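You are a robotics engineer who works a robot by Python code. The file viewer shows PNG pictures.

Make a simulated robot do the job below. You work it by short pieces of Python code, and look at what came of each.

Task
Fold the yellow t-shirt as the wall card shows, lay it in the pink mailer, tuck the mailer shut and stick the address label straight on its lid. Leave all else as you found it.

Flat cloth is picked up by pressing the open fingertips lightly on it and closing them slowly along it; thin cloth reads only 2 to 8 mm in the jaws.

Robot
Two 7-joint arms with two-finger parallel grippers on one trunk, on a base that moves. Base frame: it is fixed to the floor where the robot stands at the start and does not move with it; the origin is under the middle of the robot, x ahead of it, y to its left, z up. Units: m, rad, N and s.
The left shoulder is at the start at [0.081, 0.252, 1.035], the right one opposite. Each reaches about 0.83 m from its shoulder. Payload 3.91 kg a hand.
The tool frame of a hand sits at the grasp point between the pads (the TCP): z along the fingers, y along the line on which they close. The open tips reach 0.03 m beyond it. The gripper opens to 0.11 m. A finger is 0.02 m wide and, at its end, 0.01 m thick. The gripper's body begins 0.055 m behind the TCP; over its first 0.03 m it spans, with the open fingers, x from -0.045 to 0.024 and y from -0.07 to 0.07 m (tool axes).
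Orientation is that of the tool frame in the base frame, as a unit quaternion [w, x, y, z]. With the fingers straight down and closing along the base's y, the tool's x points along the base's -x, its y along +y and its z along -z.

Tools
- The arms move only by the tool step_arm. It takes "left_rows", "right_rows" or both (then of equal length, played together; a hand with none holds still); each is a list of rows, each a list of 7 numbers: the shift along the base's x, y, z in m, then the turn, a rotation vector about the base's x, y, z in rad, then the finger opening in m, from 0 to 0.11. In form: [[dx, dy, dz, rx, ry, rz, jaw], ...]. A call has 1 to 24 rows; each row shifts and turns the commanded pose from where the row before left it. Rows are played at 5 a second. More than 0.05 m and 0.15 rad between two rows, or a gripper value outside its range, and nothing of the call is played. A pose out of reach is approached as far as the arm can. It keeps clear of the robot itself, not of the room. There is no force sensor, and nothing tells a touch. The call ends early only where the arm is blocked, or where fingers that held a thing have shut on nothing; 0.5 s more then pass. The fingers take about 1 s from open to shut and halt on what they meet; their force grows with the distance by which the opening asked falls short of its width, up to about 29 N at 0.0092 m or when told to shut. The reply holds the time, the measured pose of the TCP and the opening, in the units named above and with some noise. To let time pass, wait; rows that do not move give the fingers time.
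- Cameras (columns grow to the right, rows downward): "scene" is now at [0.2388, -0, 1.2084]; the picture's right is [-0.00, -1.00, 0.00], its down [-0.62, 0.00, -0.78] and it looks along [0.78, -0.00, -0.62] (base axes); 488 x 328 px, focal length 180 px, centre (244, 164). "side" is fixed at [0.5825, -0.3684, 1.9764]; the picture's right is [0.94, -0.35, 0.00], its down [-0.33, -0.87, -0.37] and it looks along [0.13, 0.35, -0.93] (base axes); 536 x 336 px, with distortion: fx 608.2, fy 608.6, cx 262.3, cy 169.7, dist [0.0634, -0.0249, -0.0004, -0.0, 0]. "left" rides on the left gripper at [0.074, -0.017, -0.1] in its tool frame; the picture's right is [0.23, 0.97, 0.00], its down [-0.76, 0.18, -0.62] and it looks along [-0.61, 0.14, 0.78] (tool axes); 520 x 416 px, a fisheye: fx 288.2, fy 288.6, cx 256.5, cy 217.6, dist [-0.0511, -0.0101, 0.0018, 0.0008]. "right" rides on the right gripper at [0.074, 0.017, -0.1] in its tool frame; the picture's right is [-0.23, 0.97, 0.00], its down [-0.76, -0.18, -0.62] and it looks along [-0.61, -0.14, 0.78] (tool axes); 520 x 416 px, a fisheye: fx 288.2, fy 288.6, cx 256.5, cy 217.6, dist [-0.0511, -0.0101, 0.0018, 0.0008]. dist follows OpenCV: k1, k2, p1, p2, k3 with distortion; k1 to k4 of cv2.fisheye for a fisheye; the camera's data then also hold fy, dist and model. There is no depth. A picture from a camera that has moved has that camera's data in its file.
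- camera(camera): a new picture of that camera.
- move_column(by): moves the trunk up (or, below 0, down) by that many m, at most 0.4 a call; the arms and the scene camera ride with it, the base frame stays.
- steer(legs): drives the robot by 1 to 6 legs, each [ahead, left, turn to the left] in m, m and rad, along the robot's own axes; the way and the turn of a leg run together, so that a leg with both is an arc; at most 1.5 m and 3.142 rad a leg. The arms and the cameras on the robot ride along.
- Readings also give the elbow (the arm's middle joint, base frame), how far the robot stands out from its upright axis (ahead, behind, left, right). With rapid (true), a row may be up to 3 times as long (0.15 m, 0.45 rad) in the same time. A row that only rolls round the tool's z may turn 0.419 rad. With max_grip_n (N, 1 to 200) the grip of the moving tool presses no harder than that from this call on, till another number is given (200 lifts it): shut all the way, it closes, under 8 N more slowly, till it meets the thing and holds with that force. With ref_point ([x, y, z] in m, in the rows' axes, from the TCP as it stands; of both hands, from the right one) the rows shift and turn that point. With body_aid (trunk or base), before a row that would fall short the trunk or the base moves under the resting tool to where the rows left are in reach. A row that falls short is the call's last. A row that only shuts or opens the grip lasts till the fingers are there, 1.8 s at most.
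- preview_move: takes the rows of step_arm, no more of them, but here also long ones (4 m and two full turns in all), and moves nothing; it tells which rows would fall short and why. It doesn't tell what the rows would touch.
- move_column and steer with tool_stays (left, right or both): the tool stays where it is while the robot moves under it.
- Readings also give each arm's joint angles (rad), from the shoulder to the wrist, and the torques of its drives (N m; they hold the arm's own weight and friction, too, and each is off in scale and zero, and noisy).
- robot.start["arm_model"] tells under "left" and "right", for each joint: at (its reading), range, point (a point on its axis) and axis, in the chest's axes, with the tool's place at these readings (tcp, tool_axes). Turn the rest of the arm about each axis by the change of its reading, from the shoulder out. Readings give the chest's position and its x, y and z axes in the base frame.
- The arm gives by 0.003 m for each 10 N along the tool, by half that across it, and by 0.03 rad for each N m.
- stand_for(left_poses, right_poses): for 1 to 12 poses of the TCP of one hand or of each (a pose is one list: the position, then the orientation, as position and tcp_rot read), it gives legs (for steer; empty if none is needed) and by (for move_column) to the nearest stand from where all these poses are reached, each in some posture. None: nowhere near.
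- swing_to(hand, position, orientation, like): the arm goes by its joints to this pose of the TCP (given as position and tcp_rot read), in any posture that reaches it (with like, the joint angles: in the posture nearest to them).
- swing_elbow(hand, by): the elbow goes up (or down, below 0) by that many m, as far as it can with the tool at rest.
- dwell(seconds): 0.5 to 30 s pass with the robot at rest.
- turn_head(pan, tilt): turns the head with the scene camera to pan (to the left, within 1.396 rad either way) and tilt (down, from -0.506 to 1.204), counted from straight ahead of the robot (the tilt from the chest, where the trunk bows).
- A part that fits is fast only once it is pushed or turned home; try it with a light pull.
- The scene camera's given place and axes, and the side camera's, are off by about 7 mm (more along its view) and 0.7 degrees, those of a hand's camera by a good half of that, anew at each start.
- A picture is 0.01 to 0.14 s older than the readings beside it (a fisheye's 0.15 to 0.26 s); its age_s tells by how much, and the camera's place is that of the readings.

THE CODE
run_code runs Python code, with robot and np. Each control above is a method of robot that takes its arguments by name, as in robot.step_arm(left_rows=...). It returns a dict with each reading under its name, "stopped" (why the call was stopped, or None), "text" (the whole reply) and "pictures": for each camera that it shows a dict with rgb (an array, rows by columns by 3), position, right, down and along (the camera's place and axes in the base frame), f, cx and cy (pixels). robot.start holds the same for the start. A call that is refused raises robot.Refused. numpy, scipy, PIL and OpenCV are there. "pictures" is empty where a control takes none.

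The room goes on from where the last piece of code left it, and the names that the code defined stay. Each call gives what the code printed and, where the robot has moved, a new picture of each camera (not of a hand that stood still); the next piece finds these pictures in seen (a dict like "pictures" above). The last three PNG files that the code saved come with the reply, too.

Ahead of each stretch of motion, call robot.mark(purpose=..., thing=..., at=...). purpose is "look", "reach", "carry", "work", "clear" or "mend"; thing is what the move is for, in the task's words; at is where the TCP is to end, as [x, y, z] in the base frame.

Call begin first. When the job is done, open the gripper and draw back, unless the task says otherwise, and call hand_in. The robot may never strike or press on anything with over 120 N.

Request:
begin()

```text
The code runs in /workdir/runs/start0.
time_s: 0.0
left_position: [0.4726, 0.1818, 0.9845]
left_tcp_rot: [-0.003, -0.003, 1.0, 0.001]
left_finger_gap: 0.11
left_joint angles: [2.512, 0.731, -1.581, 1.897, -1.246, 1.702, -1.951]
left_joint torques: [15.23, -2.13, 7.43, -3.16, 0.17, -0.19, -0.09]
left_elbow: [0.3329, 0.452, 1.1271]
right_position: [0.3813, -0.2059, 1.0128]
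right_tcp_rot: [0.0, -0.001, 1.0, 0.002]
right_finger_gap: 0.11
right_joint angles: [2.625, 0.899, -1.517, 2.19, -1.087, 1.73, -1.801]
right_joint torques: [15.71, 0.93, 3.04, -2.94, -0.08, -0.09, 0.08]
right_elbow: [0.2871, -0.494, 1.139]
trunk travel left (down, up): [-0.296, 0.218]
robot x, y, heading: [-0.0019, -0.0012, -0.002]
stands out: [0.52, 0.32, 0.51, 0.56]
chest position: [0.065, 0.0, 1.0461]
chest axes: [[0.8307, 0.0, -0.5567], [0.0, 1.0, 0.0], [0.5567, 0.0, 0.8307]]
head pan, tilt: [0.0, 0.67]
at 0 s; pictures: scene, right, left, side
```

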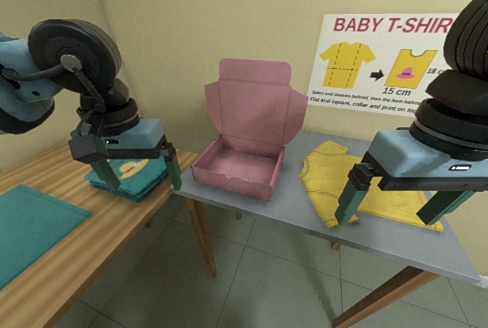

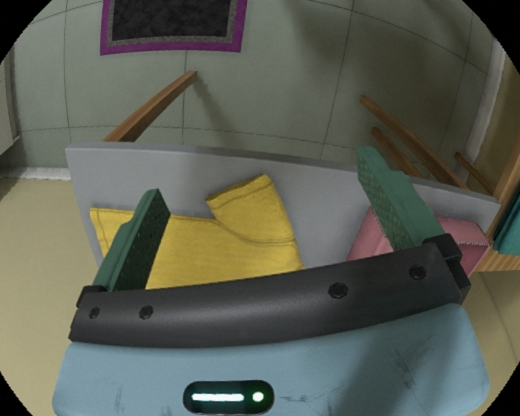

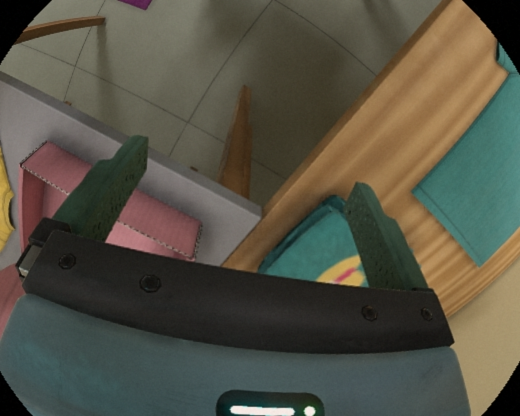

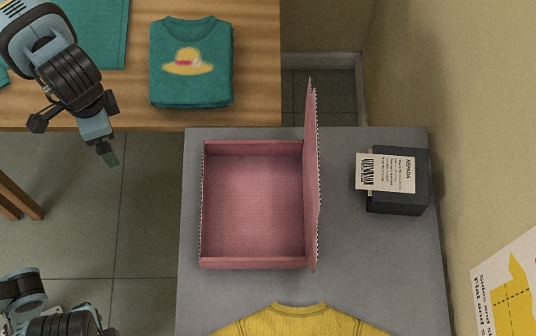

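```python
import cv2, json
from PIL import Image
print(robot.start.keys())
for k,v in robot.start.items():
    if k not in('pictures','text'): print(k, v)
for k,p in robot.start['pictures'].items():
    print(k,{a:b for a,b in p.items() if a!='rgb'})
def save(p,name,s=3,crop=None):
    im=p['rgb'] if isinstance(p,dict) else p
    if crop: im=im[crop[1]:crop[3],crop[0]:crop[2]]
    im=cv2.resize(im,None,fx=s,fy=s,interpolation=cv2.INTER_CUBIC)
    Image.fromarray(im).save(name)
P0=robot.start['pictures']
save(P0['scene'],'a.png',3)
save(P0['side'],'b.png',3)
save(P0['scene'],'c.png',7,(300,0,488,130))
```

```text
dict_keys(['stopped', 'text', 'time_s', 'left_position', 'left_tcp_rot', 'left_finger_gap', 'left_joint angles', 'left_joint torques', 'left_elbow', 'right_position', 'right_tcp_rot', 'right_finger_gap', 'right_joint angles', 'right_joint torques', 'right_elbow', 'trunk travel left (down, up)', 'robot x, y, heading', 'stands out', 'chest position', 'chest axes', 'head pan, tilt', 'pictures', 'arm_model'])
stopped None
time_s 0.0
left_position [0.4726, 0.1818, 0.9845]
left_tcp_rot [-0.003, -0.003, 1.0, 0.001]
left_finger_gap 0.11
left_joint angles [2.512, 0.731, -1.581, 1.897, -1.246, 1.702, -1.951]
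left_joint torques [15.23, -2.13, 7.43, -3.16, 0.17, -0.19, -0.09]
left_elbow [0.3329, 0.452, 1.1271]
right_position [0.3813, -0.2059, 1.0128]
right_tcp_rot [0.0, -0.001, 1.0, 0.002]
right_finger_gap 0.11
right_joint angles [2.625, 0.899, -1.517, 2.19, -1.087, 1.73, -1.801]
right_joint torques [15.71, 0.93, 3.04, -2.94, -0.08, -0.09, 0.08]
right_elbow [0.2871, -0.494, 1.139]
trunk travel left (down, up) [-0.296, 0.218]
robot x, y, heading [-0.0019, -0.0012, -0.002]
stands out [0.52, 0.32, 0.51, 0.56]
chest position [0.065, 0.0, 1.0461]
chest axes [[0.8307, 0.0, -0.5567], [0.0, 1.0, 0.0], [0.5567, 0.0, 0.8307]]
head pan, tilt [0.0, 0.67]
arm_model {'left': {'at': [2.5117, 0.73042, -1.58127, 1.8963, -1.24582, 1.7017, -1.95145], 'range': [[-1.15192, 2.96706], [-0.40143, 2.56563], [-2.56563, 2.56563], [0.03491, 2.51327], [-2.86234, 2.86234], [-2.00713, 2.00713], [-3.00197, 3.00197]], 'point': [[0.02, 0.182, 0.0], [0.02, 0.252, 0.0], [0.0638, 0.3186, 0.0601], [0.1781, 0.4517, 0.2163], [0.218, 0.3732, 0.2693], [0.2681, 0.1812, 0.3345], [0.2985, 0.1813, 0.2887]], 'axis': [[0.0, -1.0, 0.0], [-0.8081, 0.0, 0.589], [-0.4388, -0.6672, -0.6019], [0.804, 0.0078, -0.5946], [-0.24, 0.9191, -0.3125], [0.7723, 0.3758, 0.5122], [-0.5519, -0.0026, 0.8339]], 'slides': [False, False, False, False, False, False, False], 'tcp': [0.373, 0.1817, 0.1761], 'tool_axes': [[-0.8339, -0.0046, -0.5519], [-0.0053, 1.0, -0.0004], [0.5519, 0.0026, -0.8339]]}, 'right': {'at': [2.62463, 0.89797, -1.51634, 2.19126, -1.08734, 1.73014, -1.80118], 'range': [[-1.15192, 2.96706], [-0.40143, 2.56563], [-2.56563, 2.56563], [0.03491, 2.51327], [-2.86234, 2.86234], [-2.00713, 2.00713], [-3.00197, 3.00197]], 'point': [[0.02, -0.182, 0.0], [0.02, -0.252, 0.0], [0.0508, -0.3301, 0.0541], [0.1327, -0.4936, 0.2015], [0.1556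, -0.4074, 0.2525], [0.1758, -0.2066, 0.3066], [0.2064, -0.2065, 0.2609]], 'axis': [[0.0, -1.0, 0.0], [0.8693, 0.0, -0.4943], [0.308, -0.7821, 0.5417], [-0.889, -0.0339, 0.4566], [0.0965, 0.961, 0.2592], [-0.8095, 0.2273, -0.5413], [0.5564, 0.0032, -0.8309]], 'slides': [False, False, False, False, False, False, False], 'tcp': [0.2815, -0.206, 0.1488], 'tool_axes': [[-0.8309, -0.0011, -0.5564], [-0.0027, 1.0, 0.0021], [0.5564, 0.0032, -0.8309]]}}
scene {'position': array([ 0.2388, -0.    ,  1.2084]), 'right': array([-3.e-04, -1.e+00,  0.e+00]), 'down': array([-6.211e-01,  2.000e-04, -7.838e-01]), 'along': array([ 7.838e-01, -3.000e-04, -6.211e-01]), 'f': 179.5, 'cx': 244.0, 'cy': 164.0, 'age_s': 0.04}
right {'position': array([ 0.3074, -0.1891,  1.1128]), 'right': array([0.2255, 0.9743, 0.0024]), 'down': array([ 0.7626, -0.178 ,  0.622 ]), 'along': array([ 0.6064, -0.1384, -0.7831]), 'f': 288.2, 'cx': 256.5, 'cy': 217.6, 'fy': 288.6, 'dist': array([-0.0511, -0.0101,  0.0018,  0.0008]), 'model': 'fisheye', 'age_s': 0.172}
left {'position': array([0.3996, 0.1634, 1.0854]), 'right': array([-0.2327,  0.9726,  0.0035]), 'down': array([0.7647, 0.1808, 0.6185]), 'along': array([ 0.6009,  0.1465, -0.7857]), 'f': 288.2, 'cx': 256.5, 'cy': 217.6, 'fy': 288.6, 'dist': array([-0.0511, -0.0101,  0.0018,  0.0008]), 'model': 'fisheye', 'age_s': 0.257}
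side {'position': array([ 0.5825, -0.3684,  1.9764]), 'right': array([ 0.9354, -0.3536,  0.    ]), 'down': array([-0.3282, -0.8684, -0.3716]), 'along': array([ 0.1314,  0.3476, -0.9284]), 'f': 608.2, 'cx': 262.3, 'cy': 169.7, 'fy': 608.6, 'dist': array([ 0.0634, -0.0249, -0.0004, -0.    ,  0.    ]), 'model': 'radial', 'age_s': 0.053}
at 0 s; pictures: a.png, b.png, c.png
```

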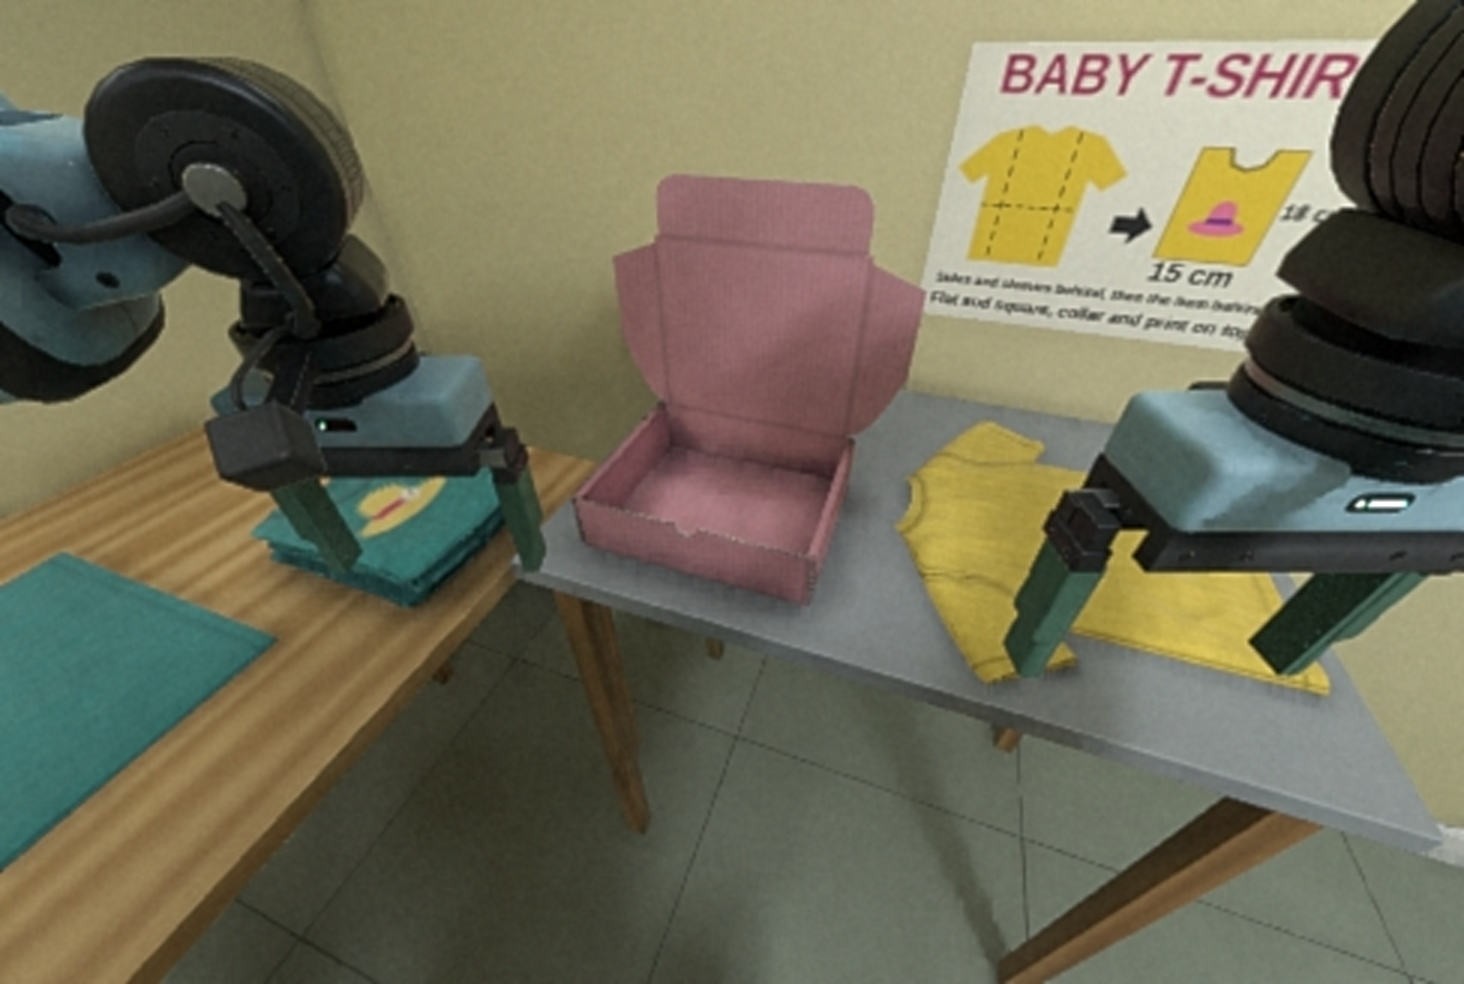

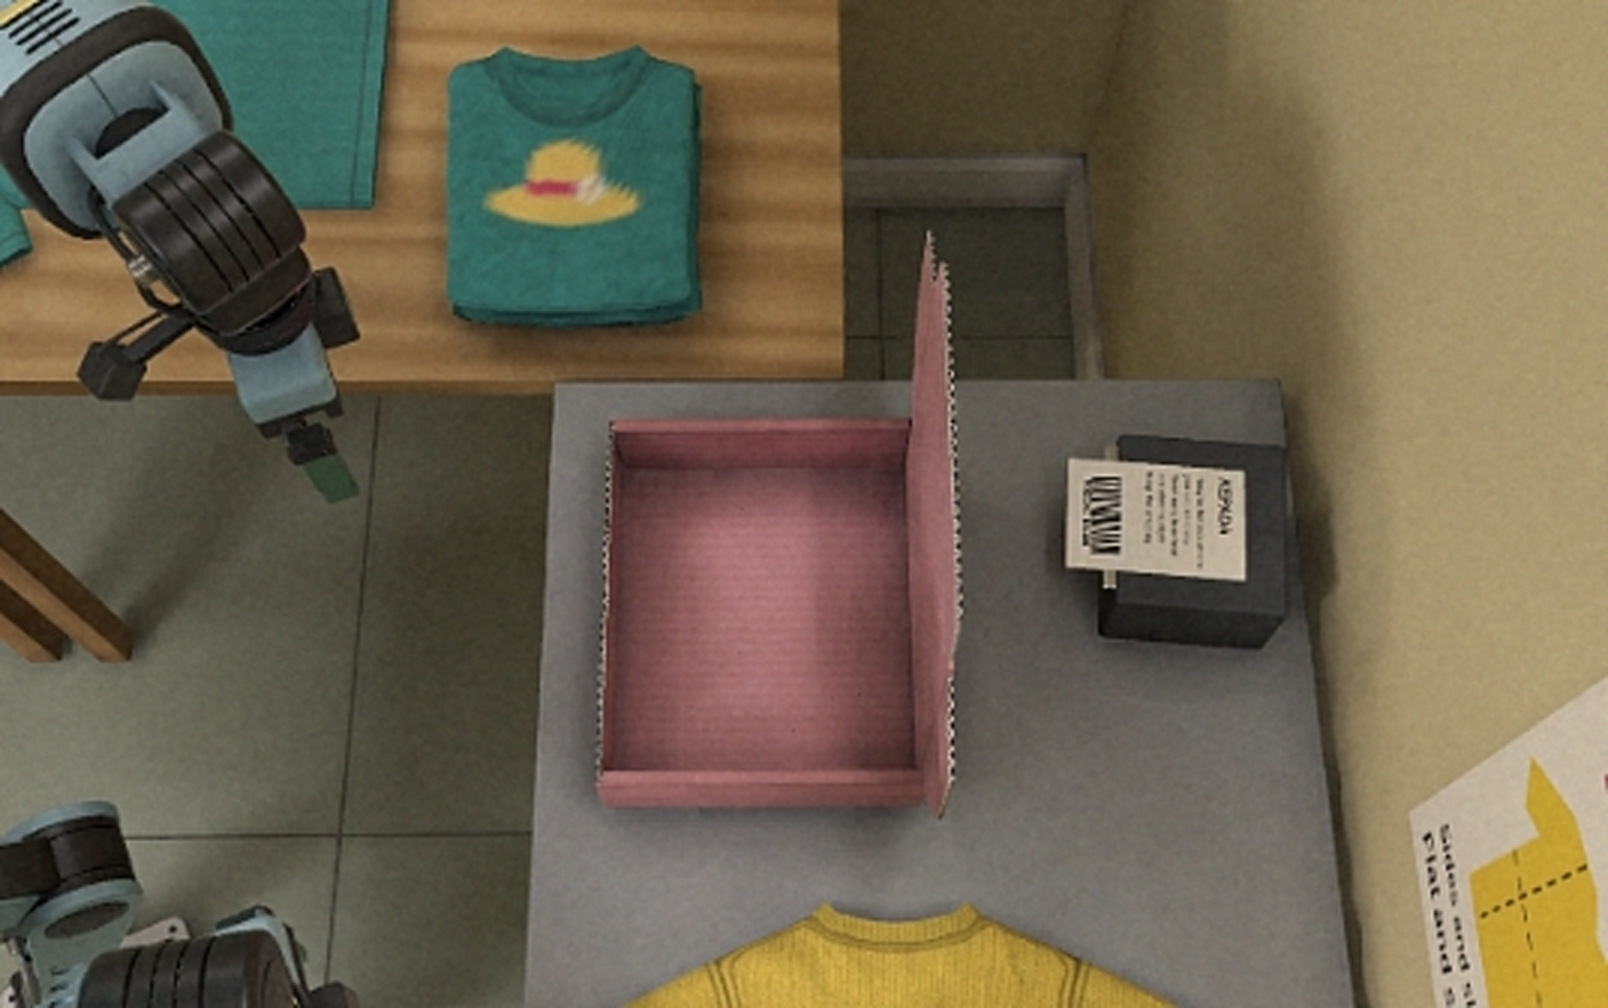

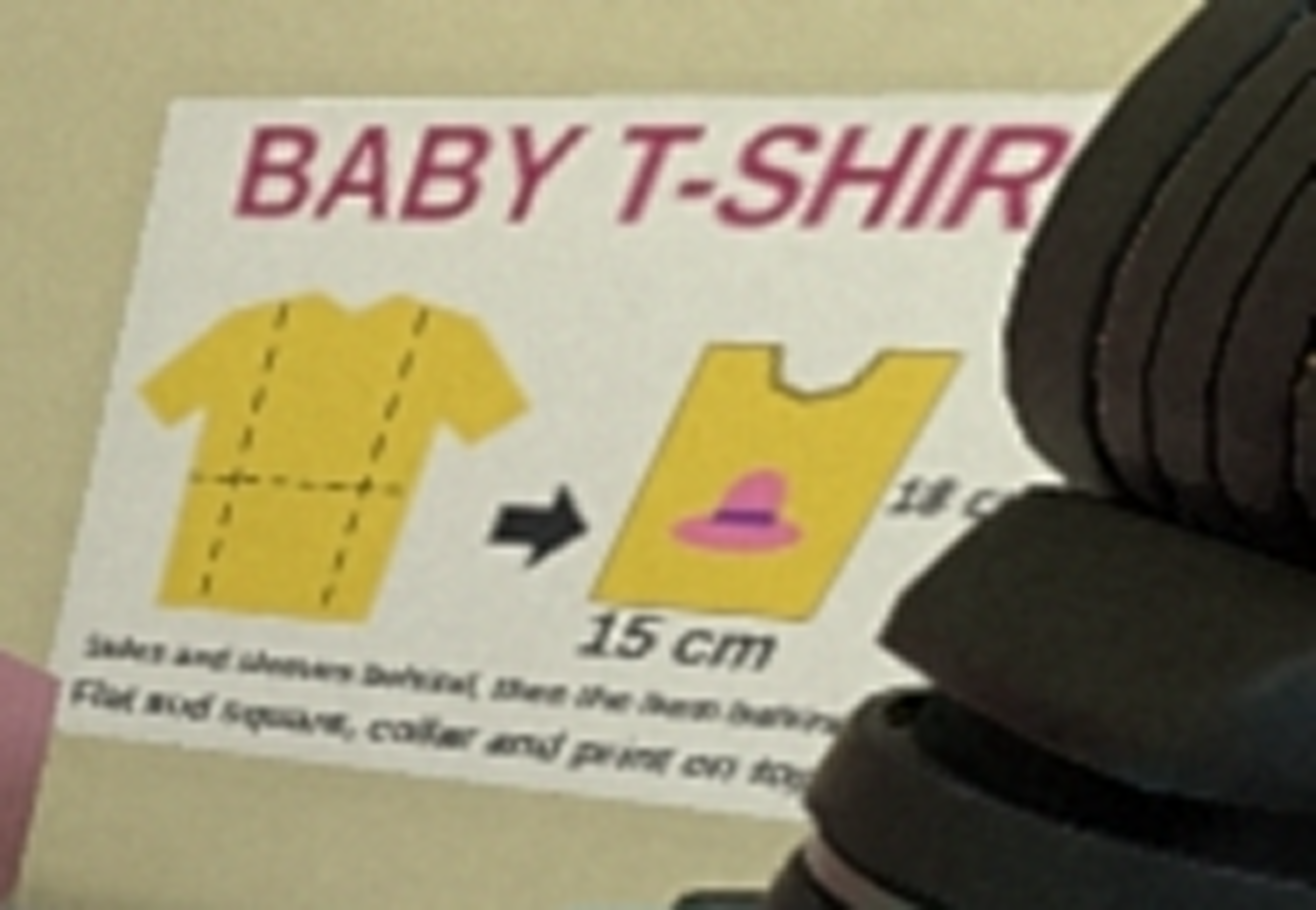

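```python
from scipy.spatial.transform import Rotation as Rot
np.set_printoptions(precision=4,suppress=True,linewidth=160)
def Kof(p): return np.array([[p['f'],0,p['cx']],[0,p.get('fy',p['f']),p['cy']],[0,0,1.]])
def Rof(p): return np.array([p['right'],p['down'],p['along']]).T
def ray(p,uv):
    uv=np.array(uv,float).reshape(-1,1,2); K=Kof(p); m=p.get('model')
    if m=='fisheye': n=cv2.fisheye.undistortPoints(uv,K,np.array(p['dist'],float))
    elif m=='radial': n=cv2.undistortPoints(uv,K,np.array(p['dist'],float))
    else: n=cv2.undistortPoints(uv,K,None)
    n=n.reshape(-1,2); d=np.c_[n,np.ones(len(n))]@Rof(p).T
    d/=np.linalg.norm(d,axis=1)[:,None]
    return d[0] if len(d)==1 else d
def proj(p,X):
    X=np.array(X,float).reshape(-1,3); c=(X-p['position'])@Rof(p); K=Kof(p); m=p.get('model')
    if m=='fisheye':
        r=np.hypot(c[:,0],c[:,1])+1e-12; th=np.arctan2(r,c[:,2]); k=p['dist']
        td=th*(1+k[0]*th**2+k[1]*th**4+k[2]*th**6+k[3]*th**8)
        uv=np.c_[K[0,0]*td*c[:,0]/r+K[0,2],K[1,1]*td*c[:,1]/r+K[1,2]]
    else:
        x=c[:,0]/c[:,2]; y=c[:,1]/c[:,2]
        if m=='radial':
            k1,k2,p1,p2,k3=p['dist']; r2=x*x+y*y; g=1+k1*r2+k2*r2**2+k3*r2**3
            x,y=x*g+2*p1*x*y+p2*(r2+2*x*x), y*g+p1*(r2+2*y*y)+2*p2*x*y
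        uv=np.c_[K[0,0]*x+K[0,2],K[1,1]*y+K[1,2]]
    return uv[0] if len(uv)==1 else uv
def onz(p,uv,z):
    d=np.atleast_2d(ray(p,uv)); o=np.array(p['position']); X=o+d*((z-o[2])/d[:,2])[:,None]
    return X[0] if len(X)==1 else X
def tri(*obs):
    A=np.zeros((3,3)); b=np.zeros(3)
    for p,uv in obs:
        d=ray(p,uv); M=np.eye(3)-np.outer(d,d); A+=M; b+=M@p['position']
    X=np.linalg.solve(A,b)
    return X,[np.round(proj(p,X)-uv,1) for p,uv in obs]
def u3(x,y,s=3,ox=0,oy=0): return ((x+.5)/s-.5+ox,(y+.5)/s-.5+oy)
sc,sd,L,R=P0['scene'],P0['side'],P0['left'],P0['right']
print('table FL',tri((sc,u3(513,560)),(sd,u3(555,383)),(L,(261,213))))
print('box FL top',tri((sc,u3(577,499)),(sd,u3(612,422)),(L,(201,225))))
print('box FR top',tri((sc,u3(812,558)),(sd,u3(600,778)),(L,(47,142))))
print('box FR bot',tri((sc,u3(808,603)),(sd,u3(601,806))))
print('box BR top',tri((sc,u3(853,438)),(sd,u3(920,773))))
print('box BL top',tri((sc,u3(662,404)),(sd,u3(910,422))))
print('collar near',tri((sc,u3(896,526)),(sd,u3(826,904))))
print('collar far',tri((sc,u3(906,477)),(sd,u3(968,905))))
print('sleeve near a',tri((sc,u3(990,683)),(R,(266,174))))
print('sleeve near b',tri((sc,u3(1076,662)),(R,(206,200))))
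print('hem near',tri((sc,u3(1329,693)),(R,(90,208))))
print('table FR',tri((sc,u3(1470,855)),(R,(67,148))))
save(L,'a.png',3); save(R,'b.png',3)
```

```text
table FL (array([0.6247, 0.2235, 0.8009]), [array([1.1, 3.5]), array([-1.8, -0.2]), array([-0.5, 10.1])])
box FL top (array([0.6442, 0.1541, 0.8493]), [array([0.8, 7.8]), array([-3.9,  2.2]), array([-1.5, 26.2])])
box FR top (array([ 0.5653, -0.0679,  0.8418]), [array([-1.2,  9.7]), array([-1.9, -1.5]), array([-9.7, 21. ])])
box FR bot (array([ 0.5652, -0.0761,  0.8152]), [array([2.3, 1.2]), array([ 0.4, -3.7])])
box BR top (array([ 0.7552, -0.1419,  0.8758]), [array([1.6, 0.7]), array([ 0.1, -3.2])])
box BL top (array([0.8379, 0.0825, 0.8732]), [array([1.8, 0.7]), array([-0.9, -3.4])])
collar near (array([ 0.6786, -0.1854,  0.8098]), [array([1.8, 0.9]), array([ 0.5, -3.4])])
collar far (array([ 0.762 , -0.2173,  0.8146]), [array([1.9, 0.9]), array([ 0.5, -3.9])])
sleeve near a (array([ 0.4904, -0.2169,  0.7995]), [array([0.6, 2. ]), array([1.2, 3.6])])
sleeve near b (array([ 0.5193, -0.3087,  0.7866]), [array([0.6, 1.9]), array([1.1, 3.3])])
hem near (array([ 0.4684, -0.4727,  0.8192]), [array([2.4, 2.4]), array([2.2, 3.2])])
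table FR (array([ 0.3597, -0.4443,  0.8347]), [array([-1.8, -1.1]), array([-1.2, -0.9])])
at 0 s; pictures: a.png, b.png
```

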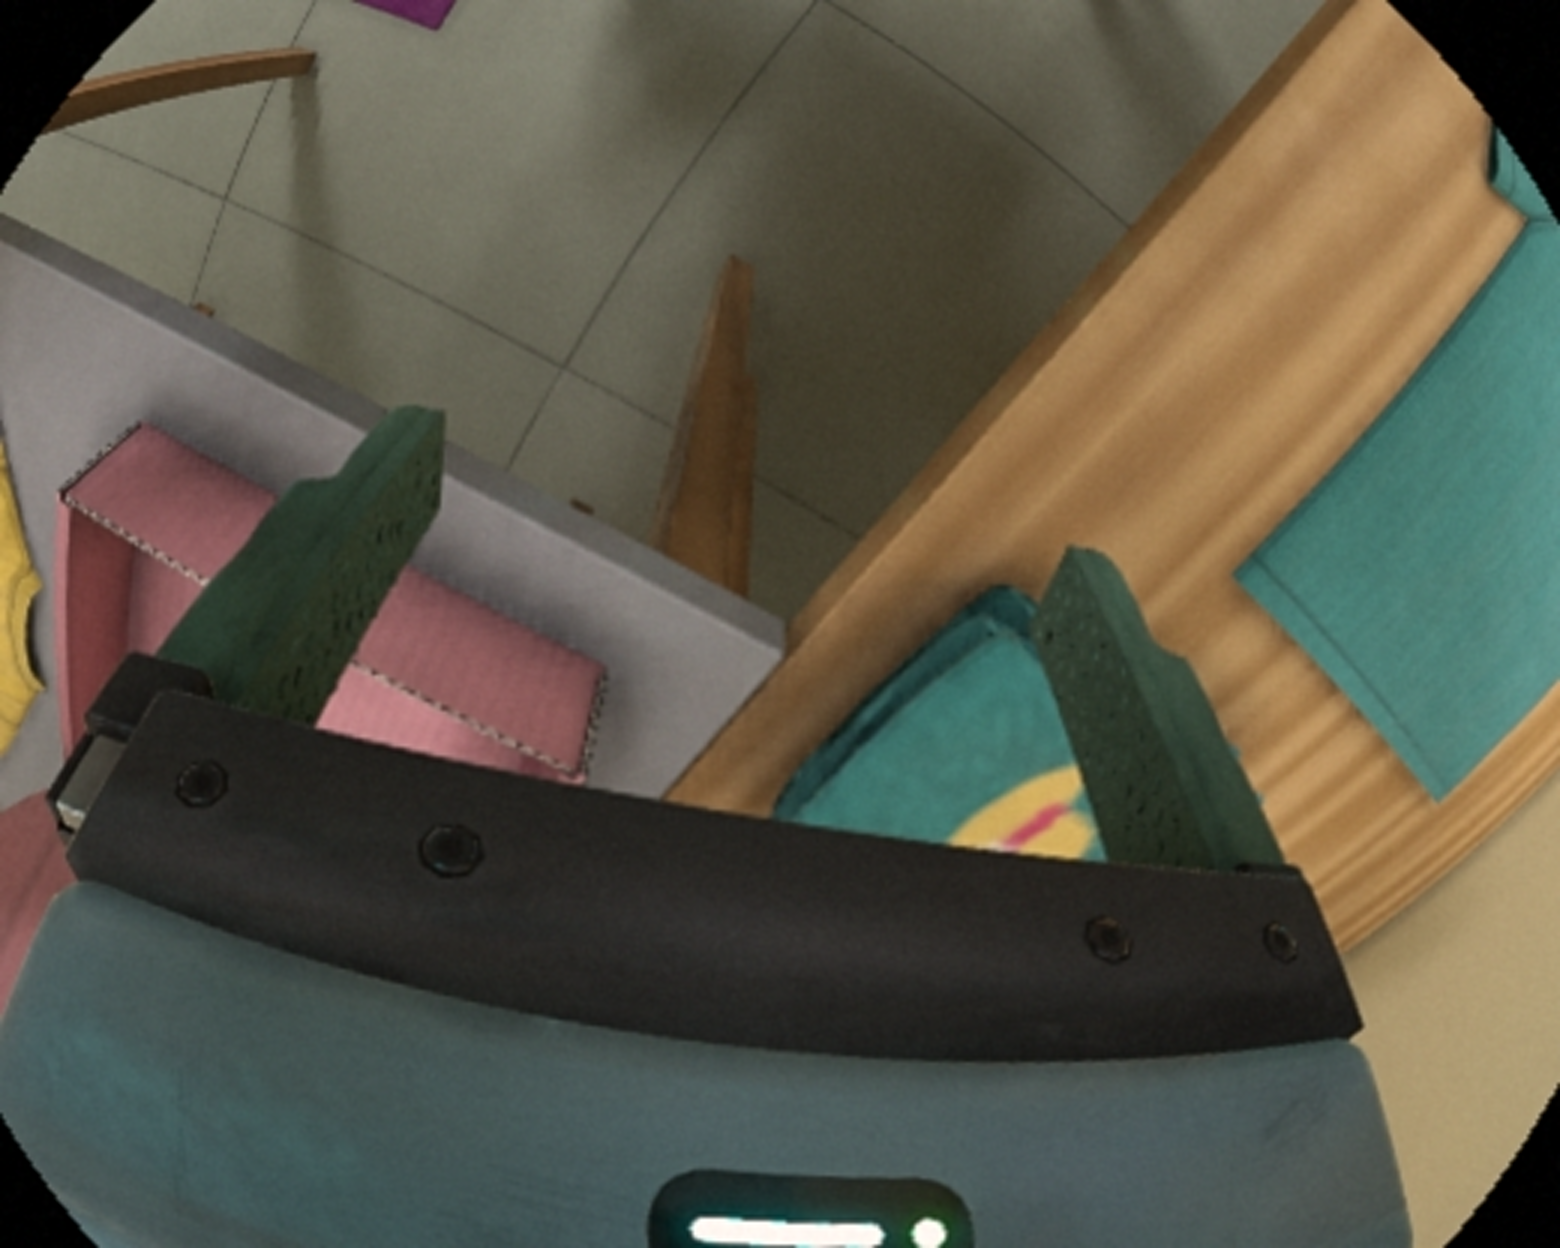

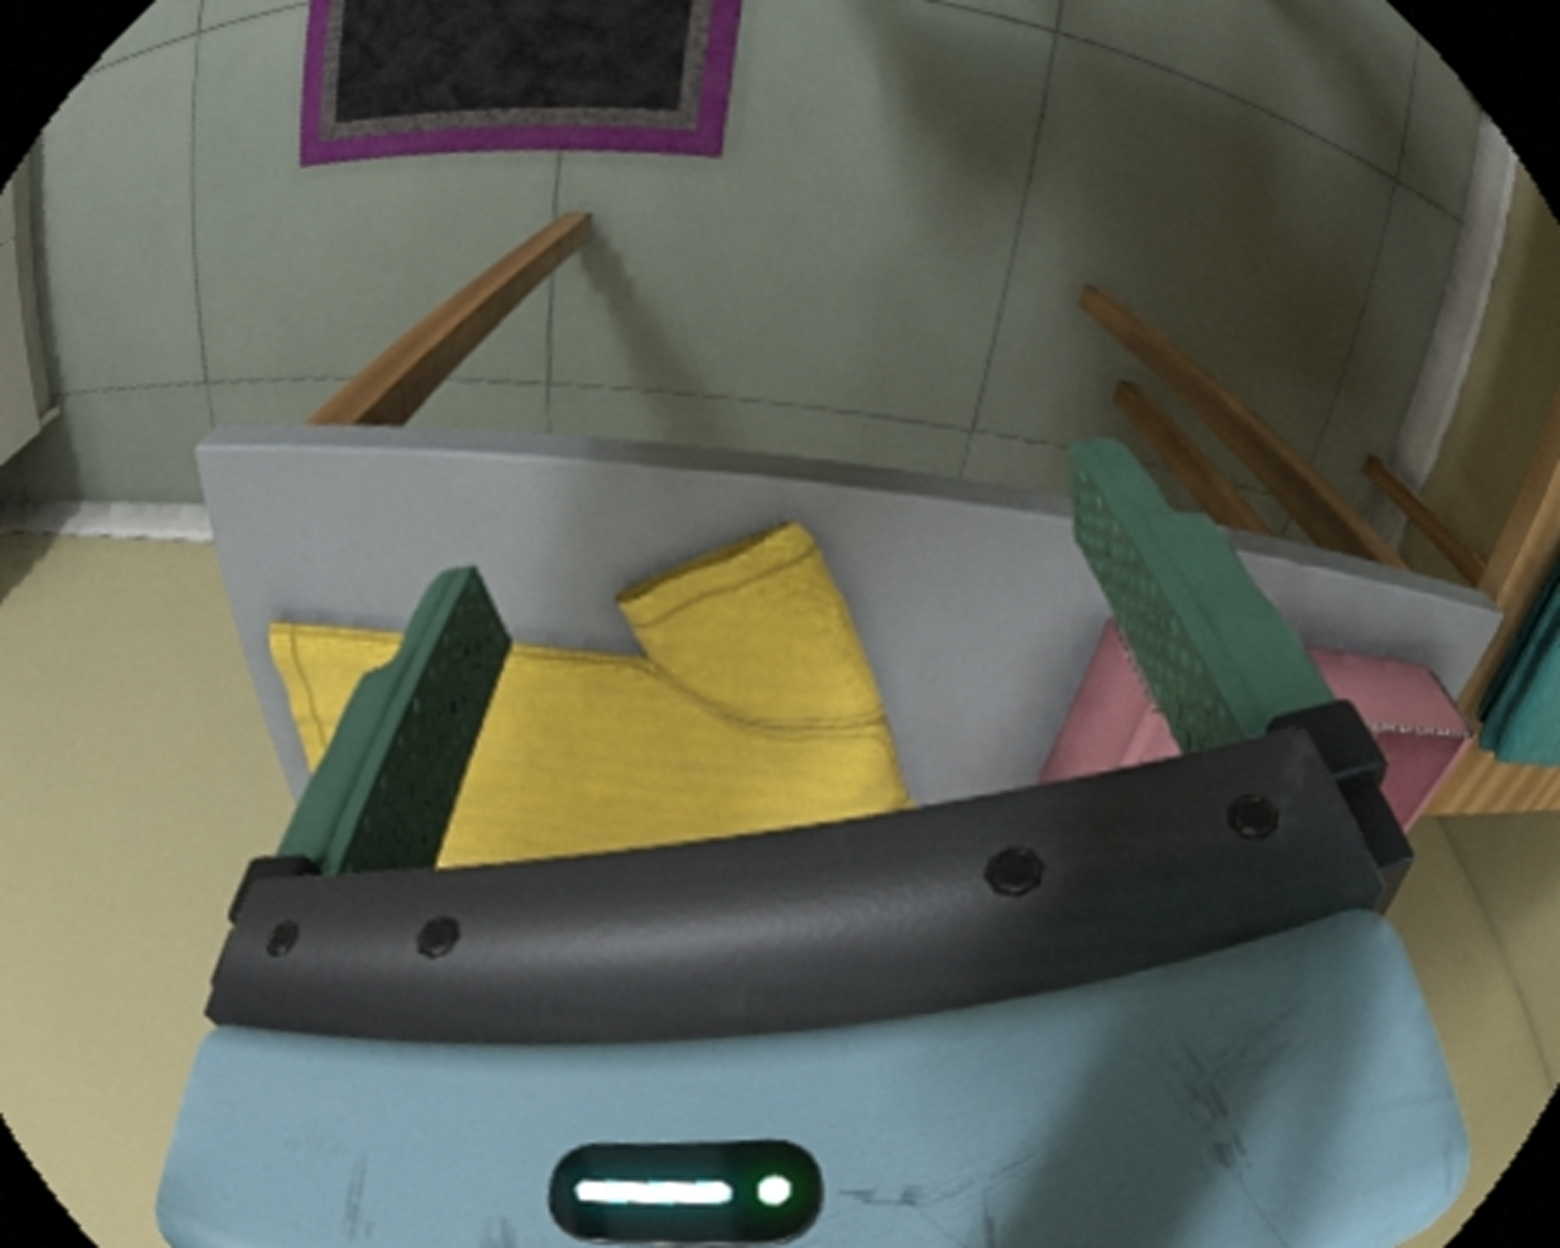

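```python
import time
from scipy.optimize import least_squares
TH=np.arctan2(-0.3536,0.9354)
U=np.array([np.cos(TH),np.sin(TH),0]); V=np.array([-np.sin(TH),np.cos(TH),0]); Z=np.array([0,0,1.])
MT=np.array([U,V,Z]).T
def W(t): return np.array(t,float)@MT.T     # table -> base
def T(w): return np.array(w,float)@MT       # base -> table
def corr(p,d):
    q=dict(p); Rc=Rof(p); q['position']=np.array(p['position'])+Rc@d[:3]
    Rn=Rc@Rot.from_rotvec(d[3:]).as_matrix(); q['right'],q['down'],q['along']=Rn.T
    return q
OBS=[ # name, on table?, observations
('tFL',1,[('scene',sc,u3(513,560)),('side',sd,u3(555,383)),('left',L,u3(783,652)),('right',R,u3(1499,614))]),
('tFR',1,[('scene',sc,u3(1470,855)),('right',R,u3(199,446))]),
('bFLt',0,[('scene',sc,u3(577,499)),('side',sd,u3(612,422)),('left',L,u3(582,779)),('right',R,u3(1470,735))]),
('bFRt',0,[('scene',sc,u3(812,558)),('side',sd,u3(600,778)),('left',L,u3(62,496))]),
('bFRb',1,[('scene',sc,u3(808,603)),('side',sd,u3(601,806)),('left',L,u3(141,424)),('right',R,u3(1110,620))]),
('bFLb',1,[('scene',sc,u3(584,541)),('left',L,u3(606,668)),('right',R,u3(1428,666))]),
('bBRt',0,[('scene',sc,u3(853,438)),('side',sd,u3(920,773))]),
('bBLt',0,[('scene',sc,u3(662,404)),('side',sd,u3(910,422))]),
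('colN',2,[('scene',sc,u3(896,526)),('side',sd,u3(826,904)),('left',L,u3(42,588))]),
('colF',2,[('scene',sc,u3(906,477)),('side',sd,u3(968,905)),('left',L,u3(46,689))]),
('slvA',2,[('scene',sc,u3(990,683)),('right',R,u3(796,521))]),
('slvB',2,[('scene',sc,u3(1076,662)),('right',R,u3(617,601))]),
('hemN',2,[('scene',sc,u3(1329,693)),('right',R,u3(271,624))]),
('teal',0,[('scene',sc,u3(277,638)),('side',sd,u3(374,207)),('left',L,u3(1234,574))]),
]
CAMS=['scene','side','left','right']
def bundle(OBS):
    X0=[tri(*[(p,uv) for c,p,uv in o])[0] for n,t,o in OBS]
    def res(x):
        D={c:x[6*i:6*i+6] for i,c in enumerate(CAMS)}; zt=x[24]; X=x[25:].reshape(-1,3); r=[]
        for c in CAMS:
            k=1 if c in('scene','side') else .6
            r+=list(D[c]/(k*np.array([.004,.004,.007,.007,.007,.007])))
        for (n,t,o),Xi in zip(OBS,X):
            for c,p,uv in o: r+=list((proj(corr(p,D[c]),Xi)-uv)/.7)
            if t==1: r.append((Xi[2]-zt)/.001)
            if t==2: r.append((Xi[2]-zt-.003)/.002)
        return np.array(r)
    s=least_squares(res,np.r_[np.zeros(24),.81,np.ravel(X0)],loss='soft_l1')
    D={c:s.x[6*i:6*i+6] for i,c in enumerate(CAMS)}
    X=s.x[25:].reshape(-1,3)
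    print('zt',s.x[24],'sd',np.sqrt(np.linalg.inv(s.jac.T@s.jac)[24,24])); print(D)
    for (n,t,o),Xi in zip(OBS,X): print(n,T(Xi),[tuple(np.round(proj(corr(p,D[c]),Xi)-uv,1).tolist()) for c,p,uv in o])
    return D,s.x[24],{o[0]:T(x) for o,x in zip(OBS,X)}
DC,ZT,PT=bundle(OBS)
def C(pics,c): return corr(pics[c],DC[c])
def ortho(p,z,ur=(.48,1.02),vr=(-.34,.46),res=.0006,grid=.05):
    # picture: up = +u (away), left = +v
    us=np.arange(ur[1],ur[0],-res); vs=np.arange(vr[1],vr[0],-res)
    VV,UU=np.meshgrid(vs,us); X=W(np.c_[UU.ravel(),VV.ravel(),np.full(UU.size,z)])
    uv=proj(p,X).astype(np.float32).reshape(len(us),len(vs),2)
    im=cv2.remap(p['rgb'],uv[...,0],uv[...,1],cv2.INTER_CUBIC)
    ov=im.copy()
    for u in np.arange(np.ceil(ur[0]/grid)*grid,ur[1],grid):
        y=int(round((ur[1]-u)/res)); cv2.line(ov,(0,y),(im.shape[1],y),(0,0,255),1); cv2.putText(im,'%.2f'%u,(2,y-2),0,.45,(255,255,255),1)
    for v in np.arange(np.ceil(vr[0]/grid)*grid,vr[1],grid):
        x=int(round((vr[1]-v)/res)); cv2.line(ov,(x,0),(x,im.shape[0]),(0,0,255),1); cv2.putText(im,'%.2f'%v,(x+2,12),0,.45,(255,255,255),1)
    return cv2.addWeighted(im,.75,ov,.25,0)
def sv(im,n): Image.fromarray(im).save(n)
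sv(ortho(C(P0,'scene'),ZT+.003),'a.png'); sv(ortho(C(P0,'side'),ZT+.003),'b.png'); sv(ortho(C(P0,'right'),ZT+.003),'c.png')
```

```text
zt 0.8006741168203333 sd 0.005766799069737934
{'scene': array([ 0.0064,  0.0059, -0.0017, -0.0106,  0.0015,  0.0006]), 'side': array([-0.0005,  0.0004,  0.0005,  0.0008, -0.0027, -0.0043]), 'left': array([-0.0001,  0.004 ,  0.0051, -0.0042, -0.0022, -0.004 ]), 'right': array([ 0.0005, -0.0007, -0.0066,  0.0018, -0.0009, -0.0001])}
tFL [0.5043 0.4281 0.8002] [(-0.6, 0.1), (-0.1, 0.6), (-0.2, 0.3), (0.5, 0.1)]
tFR [ 0.5082 -0.3299  0.8006] [(-0.4, -0.9), (-5.2, -0.9)]
bFLt [0.5538 0.37   0.8651] [(-0.7, -1.0), (0.2, -0.2), (-0.2, -0.5), (0.0, 0.1)]
bFRt [0.5549 0.1272 0.8648] [(0.4, -0.2), (-0.6, 0.4), (0.4, 0.3)]
bFRb [0.5554 0.125  0.8013] [(0.4, 0.6), (2.4, -0.1), (0.2, -0.3), (0.2, -0.1)]
bFLb [0.5529 0.3704 0.8014] [(0.3, 0.5), (0.4, 0.2), (-1.4, -0.2)]
bBRt [0.7538 0.1312 0.8668] [(-0.2, -0.1), (-0.0, 0.1)]
bBLt [0.7528 0.372  0.8625] [(0.2, 0.1), (-0.0, -0.1)]
colN [0.6965 0.0625 0.802 ] [(0.0, -0.1), (-0.1, -0.1), (-0.3, 0.1)]
colF [0.7869 0.0625 0.8026] [(-0.0, 0.6), (-0.0, -0.2), (-0.6, 0.3)]
slvA [ 0.5245 -0.0339  0.8043] [(-0.5, 0.3), (-0.2, 0.1)]
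slvB [ 0.5754 -0.1064  0.803 ] [(1.0, -0.2), (0.3, -0.0)]
hemN [ 0.6114 -0.293   0.8035] [(0.5, 0.9), (0.7, 0.5)]
teal [0.3583 0.5851 0.781 ] [(0.1, -0.1), (-0.1, -0.2), (-0.0, -0.1)]
at 0 s; pictures: a.png, b.png, c.png
```

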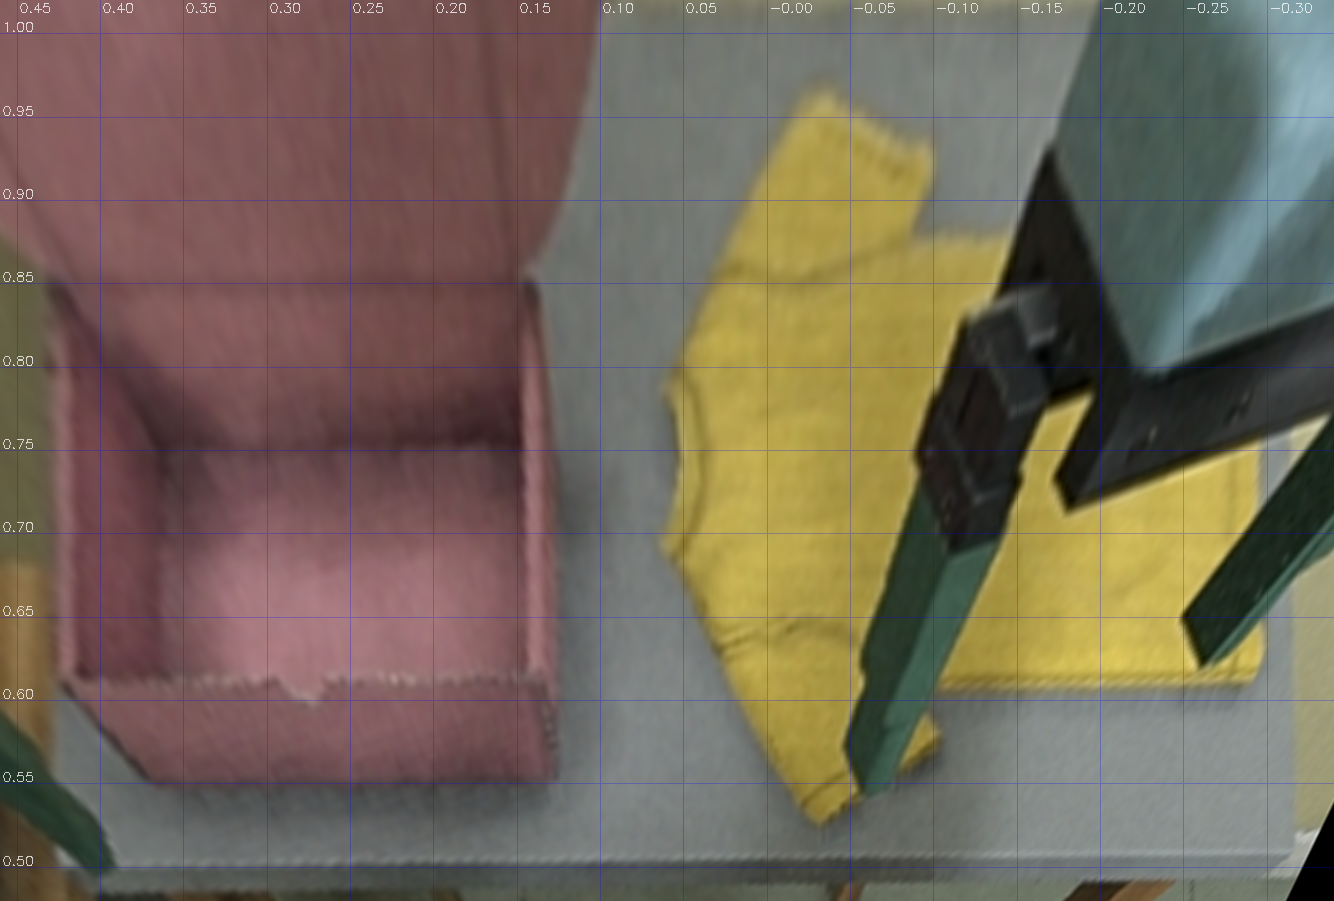

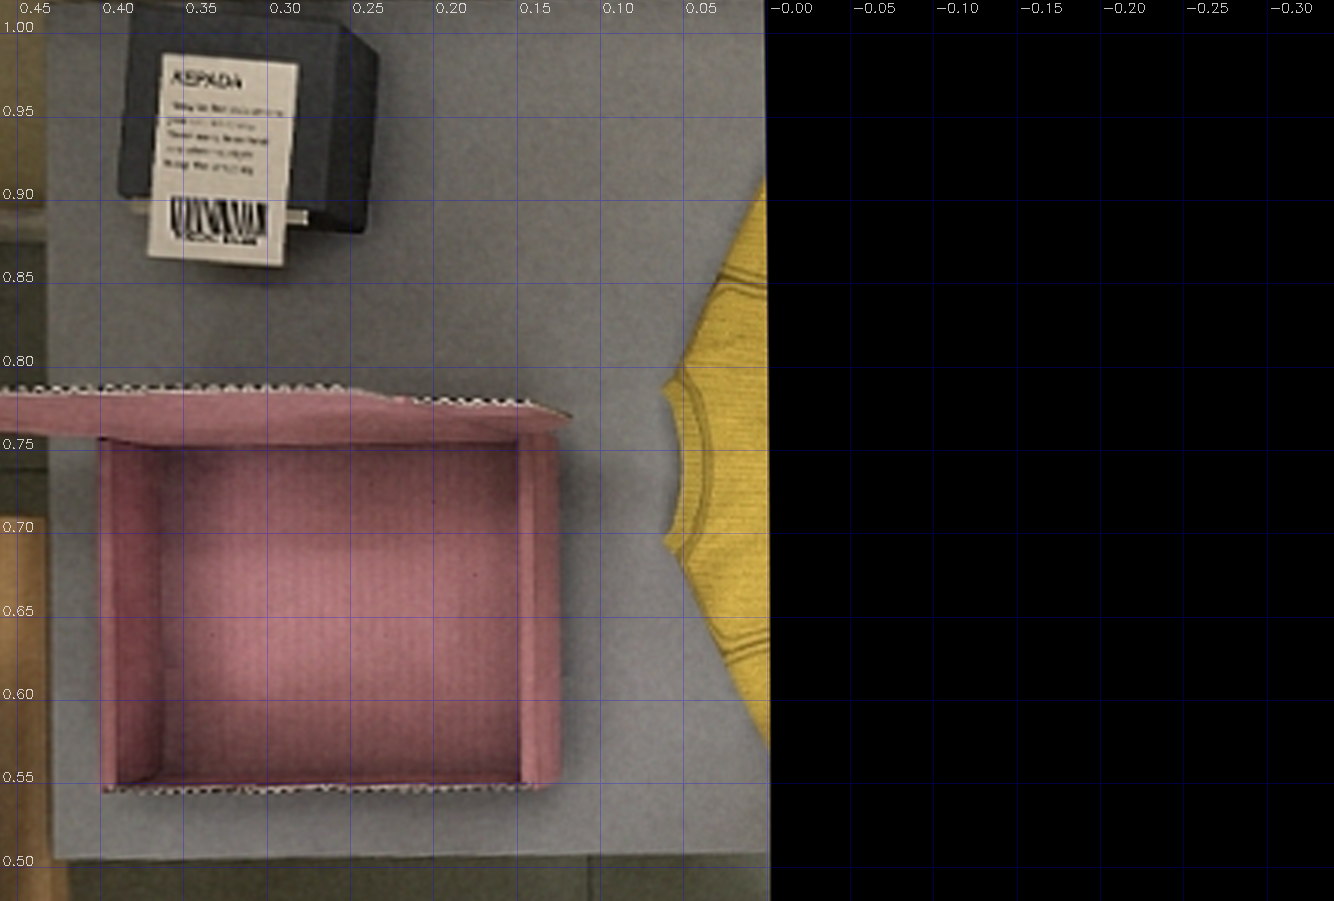

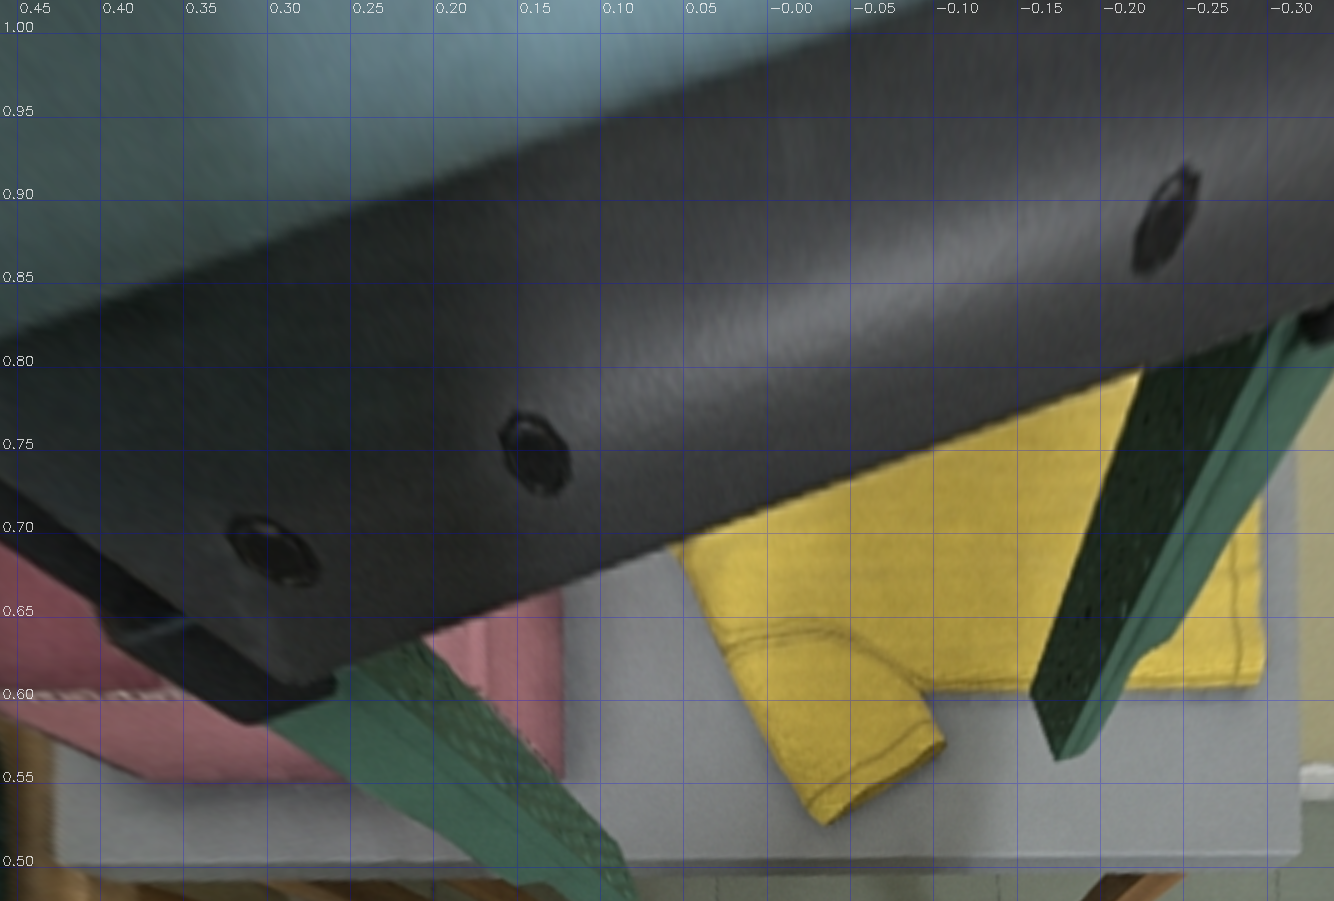

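```python
print('leg R foot',T(onz(C(P0,'right'),u3(585,215),0)),'leg L foot',T(onz(C(P0,'right'),u3(1087,290),0)),T(onz(C(P0,'scene'),u3(640,830),0)))
print('mat',[T(onz(C(P0,'right'),u3(*x),0)) for x in [(302,165),(722,156),(310,0),(740,0)]])
print('wall foot',[T(onz(C(P0,'right'),u3(*x),0)) for x in [(100,503),(200,505)]])
robot.mark(purpose='look',thing='yellow t-shirt and the way to the table',at=[0.38,-0.21,1.01])
r=robot.turn_head(pan=0,tilt=1.0); print(r['text'])
p=robot.camera(camera='scene')['pictures']['scene']; save(p,'a.png',3); P1={'scene':p}
print({a:b for a,b in p.items() if a!='rgb'})
```

```text
leg R foot [ 0.5441 -0.2815  0.    ] leg L foot [0.5418 0.3955 0.    ] [0.543  0.3964 0.    ]
mat [array([ 0.4559, -0.7079,  0.    ]), array([ 0.4495, -0.1142,  0.    ]), array([ 0.1931, -0.7153,  0.    ]), array([ 0.2287, -0.1201,  0.    ])]
wall foot [array([ 1.033 , -1.2554,  0.    ]), array([ 1.0297, -0.9789,  0.    ])]
time_s: 1.2
left_position: [0.4726, 0.1818, 0.9845]
left_tcp_rot: [-0.003, -0.003, 1.0, 0.001]
left_finger_gap: 0.11
left_joint angles: [2.512, 0.731, -1.581, 1.897, -1.246, 1.702, -1.951]
left_joint torques: [15.25, -2.11, 7.43, -3.43, 0.17, -0.19, -0.07]
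left_elbow: [0.3329, 0.452, 1.1271]
right_position: [0.3813, -0.2059, 1.0128]
right_tcp_rot: [0.0, -0.001, 1.0, 0.002]
right_finger_gap: 0.11
right_joint angles: [2.625, 0.897, -1.517, 2.19, -1.087, 1.73, -1.801]
right_joint torques: [16.03, 0.89, 3.24, -2.88, -0.08, -0.09, 0.09]
right_elbow: [0.2871, -0.494, 1.139]
trunk travel left (down, up): [-0.296, 0.218]
robot x, y, heading: [-0.0019, -0.0012, -0.002]
stands out: [0.52, 0.32, 0.51, 0.56]
chest position: [0.065, 0.0, 1.0461]
chest axes: [[0.8307, 0.0, -0.5568], [0.0, 1.0, 0.0], [0.5568, 0.0, 0.8307]]
head pan, tilt: [0.0, 1.002]
{'position': array([ 0.2204, -0.    ,  1.1806]), 'right': array([-0.0003, -1.    ,  0.    ]), 'down': array([-0.8421,  0.0003, -0.5394]), 'along': array([ 0.5394, -0.0002, -0.8421]), 'f': 179.5, 'cx': 244.0, 'cy': 164.0, 'age_s': 0.028}
at 1 s; pictures: scene, side, a.png
```

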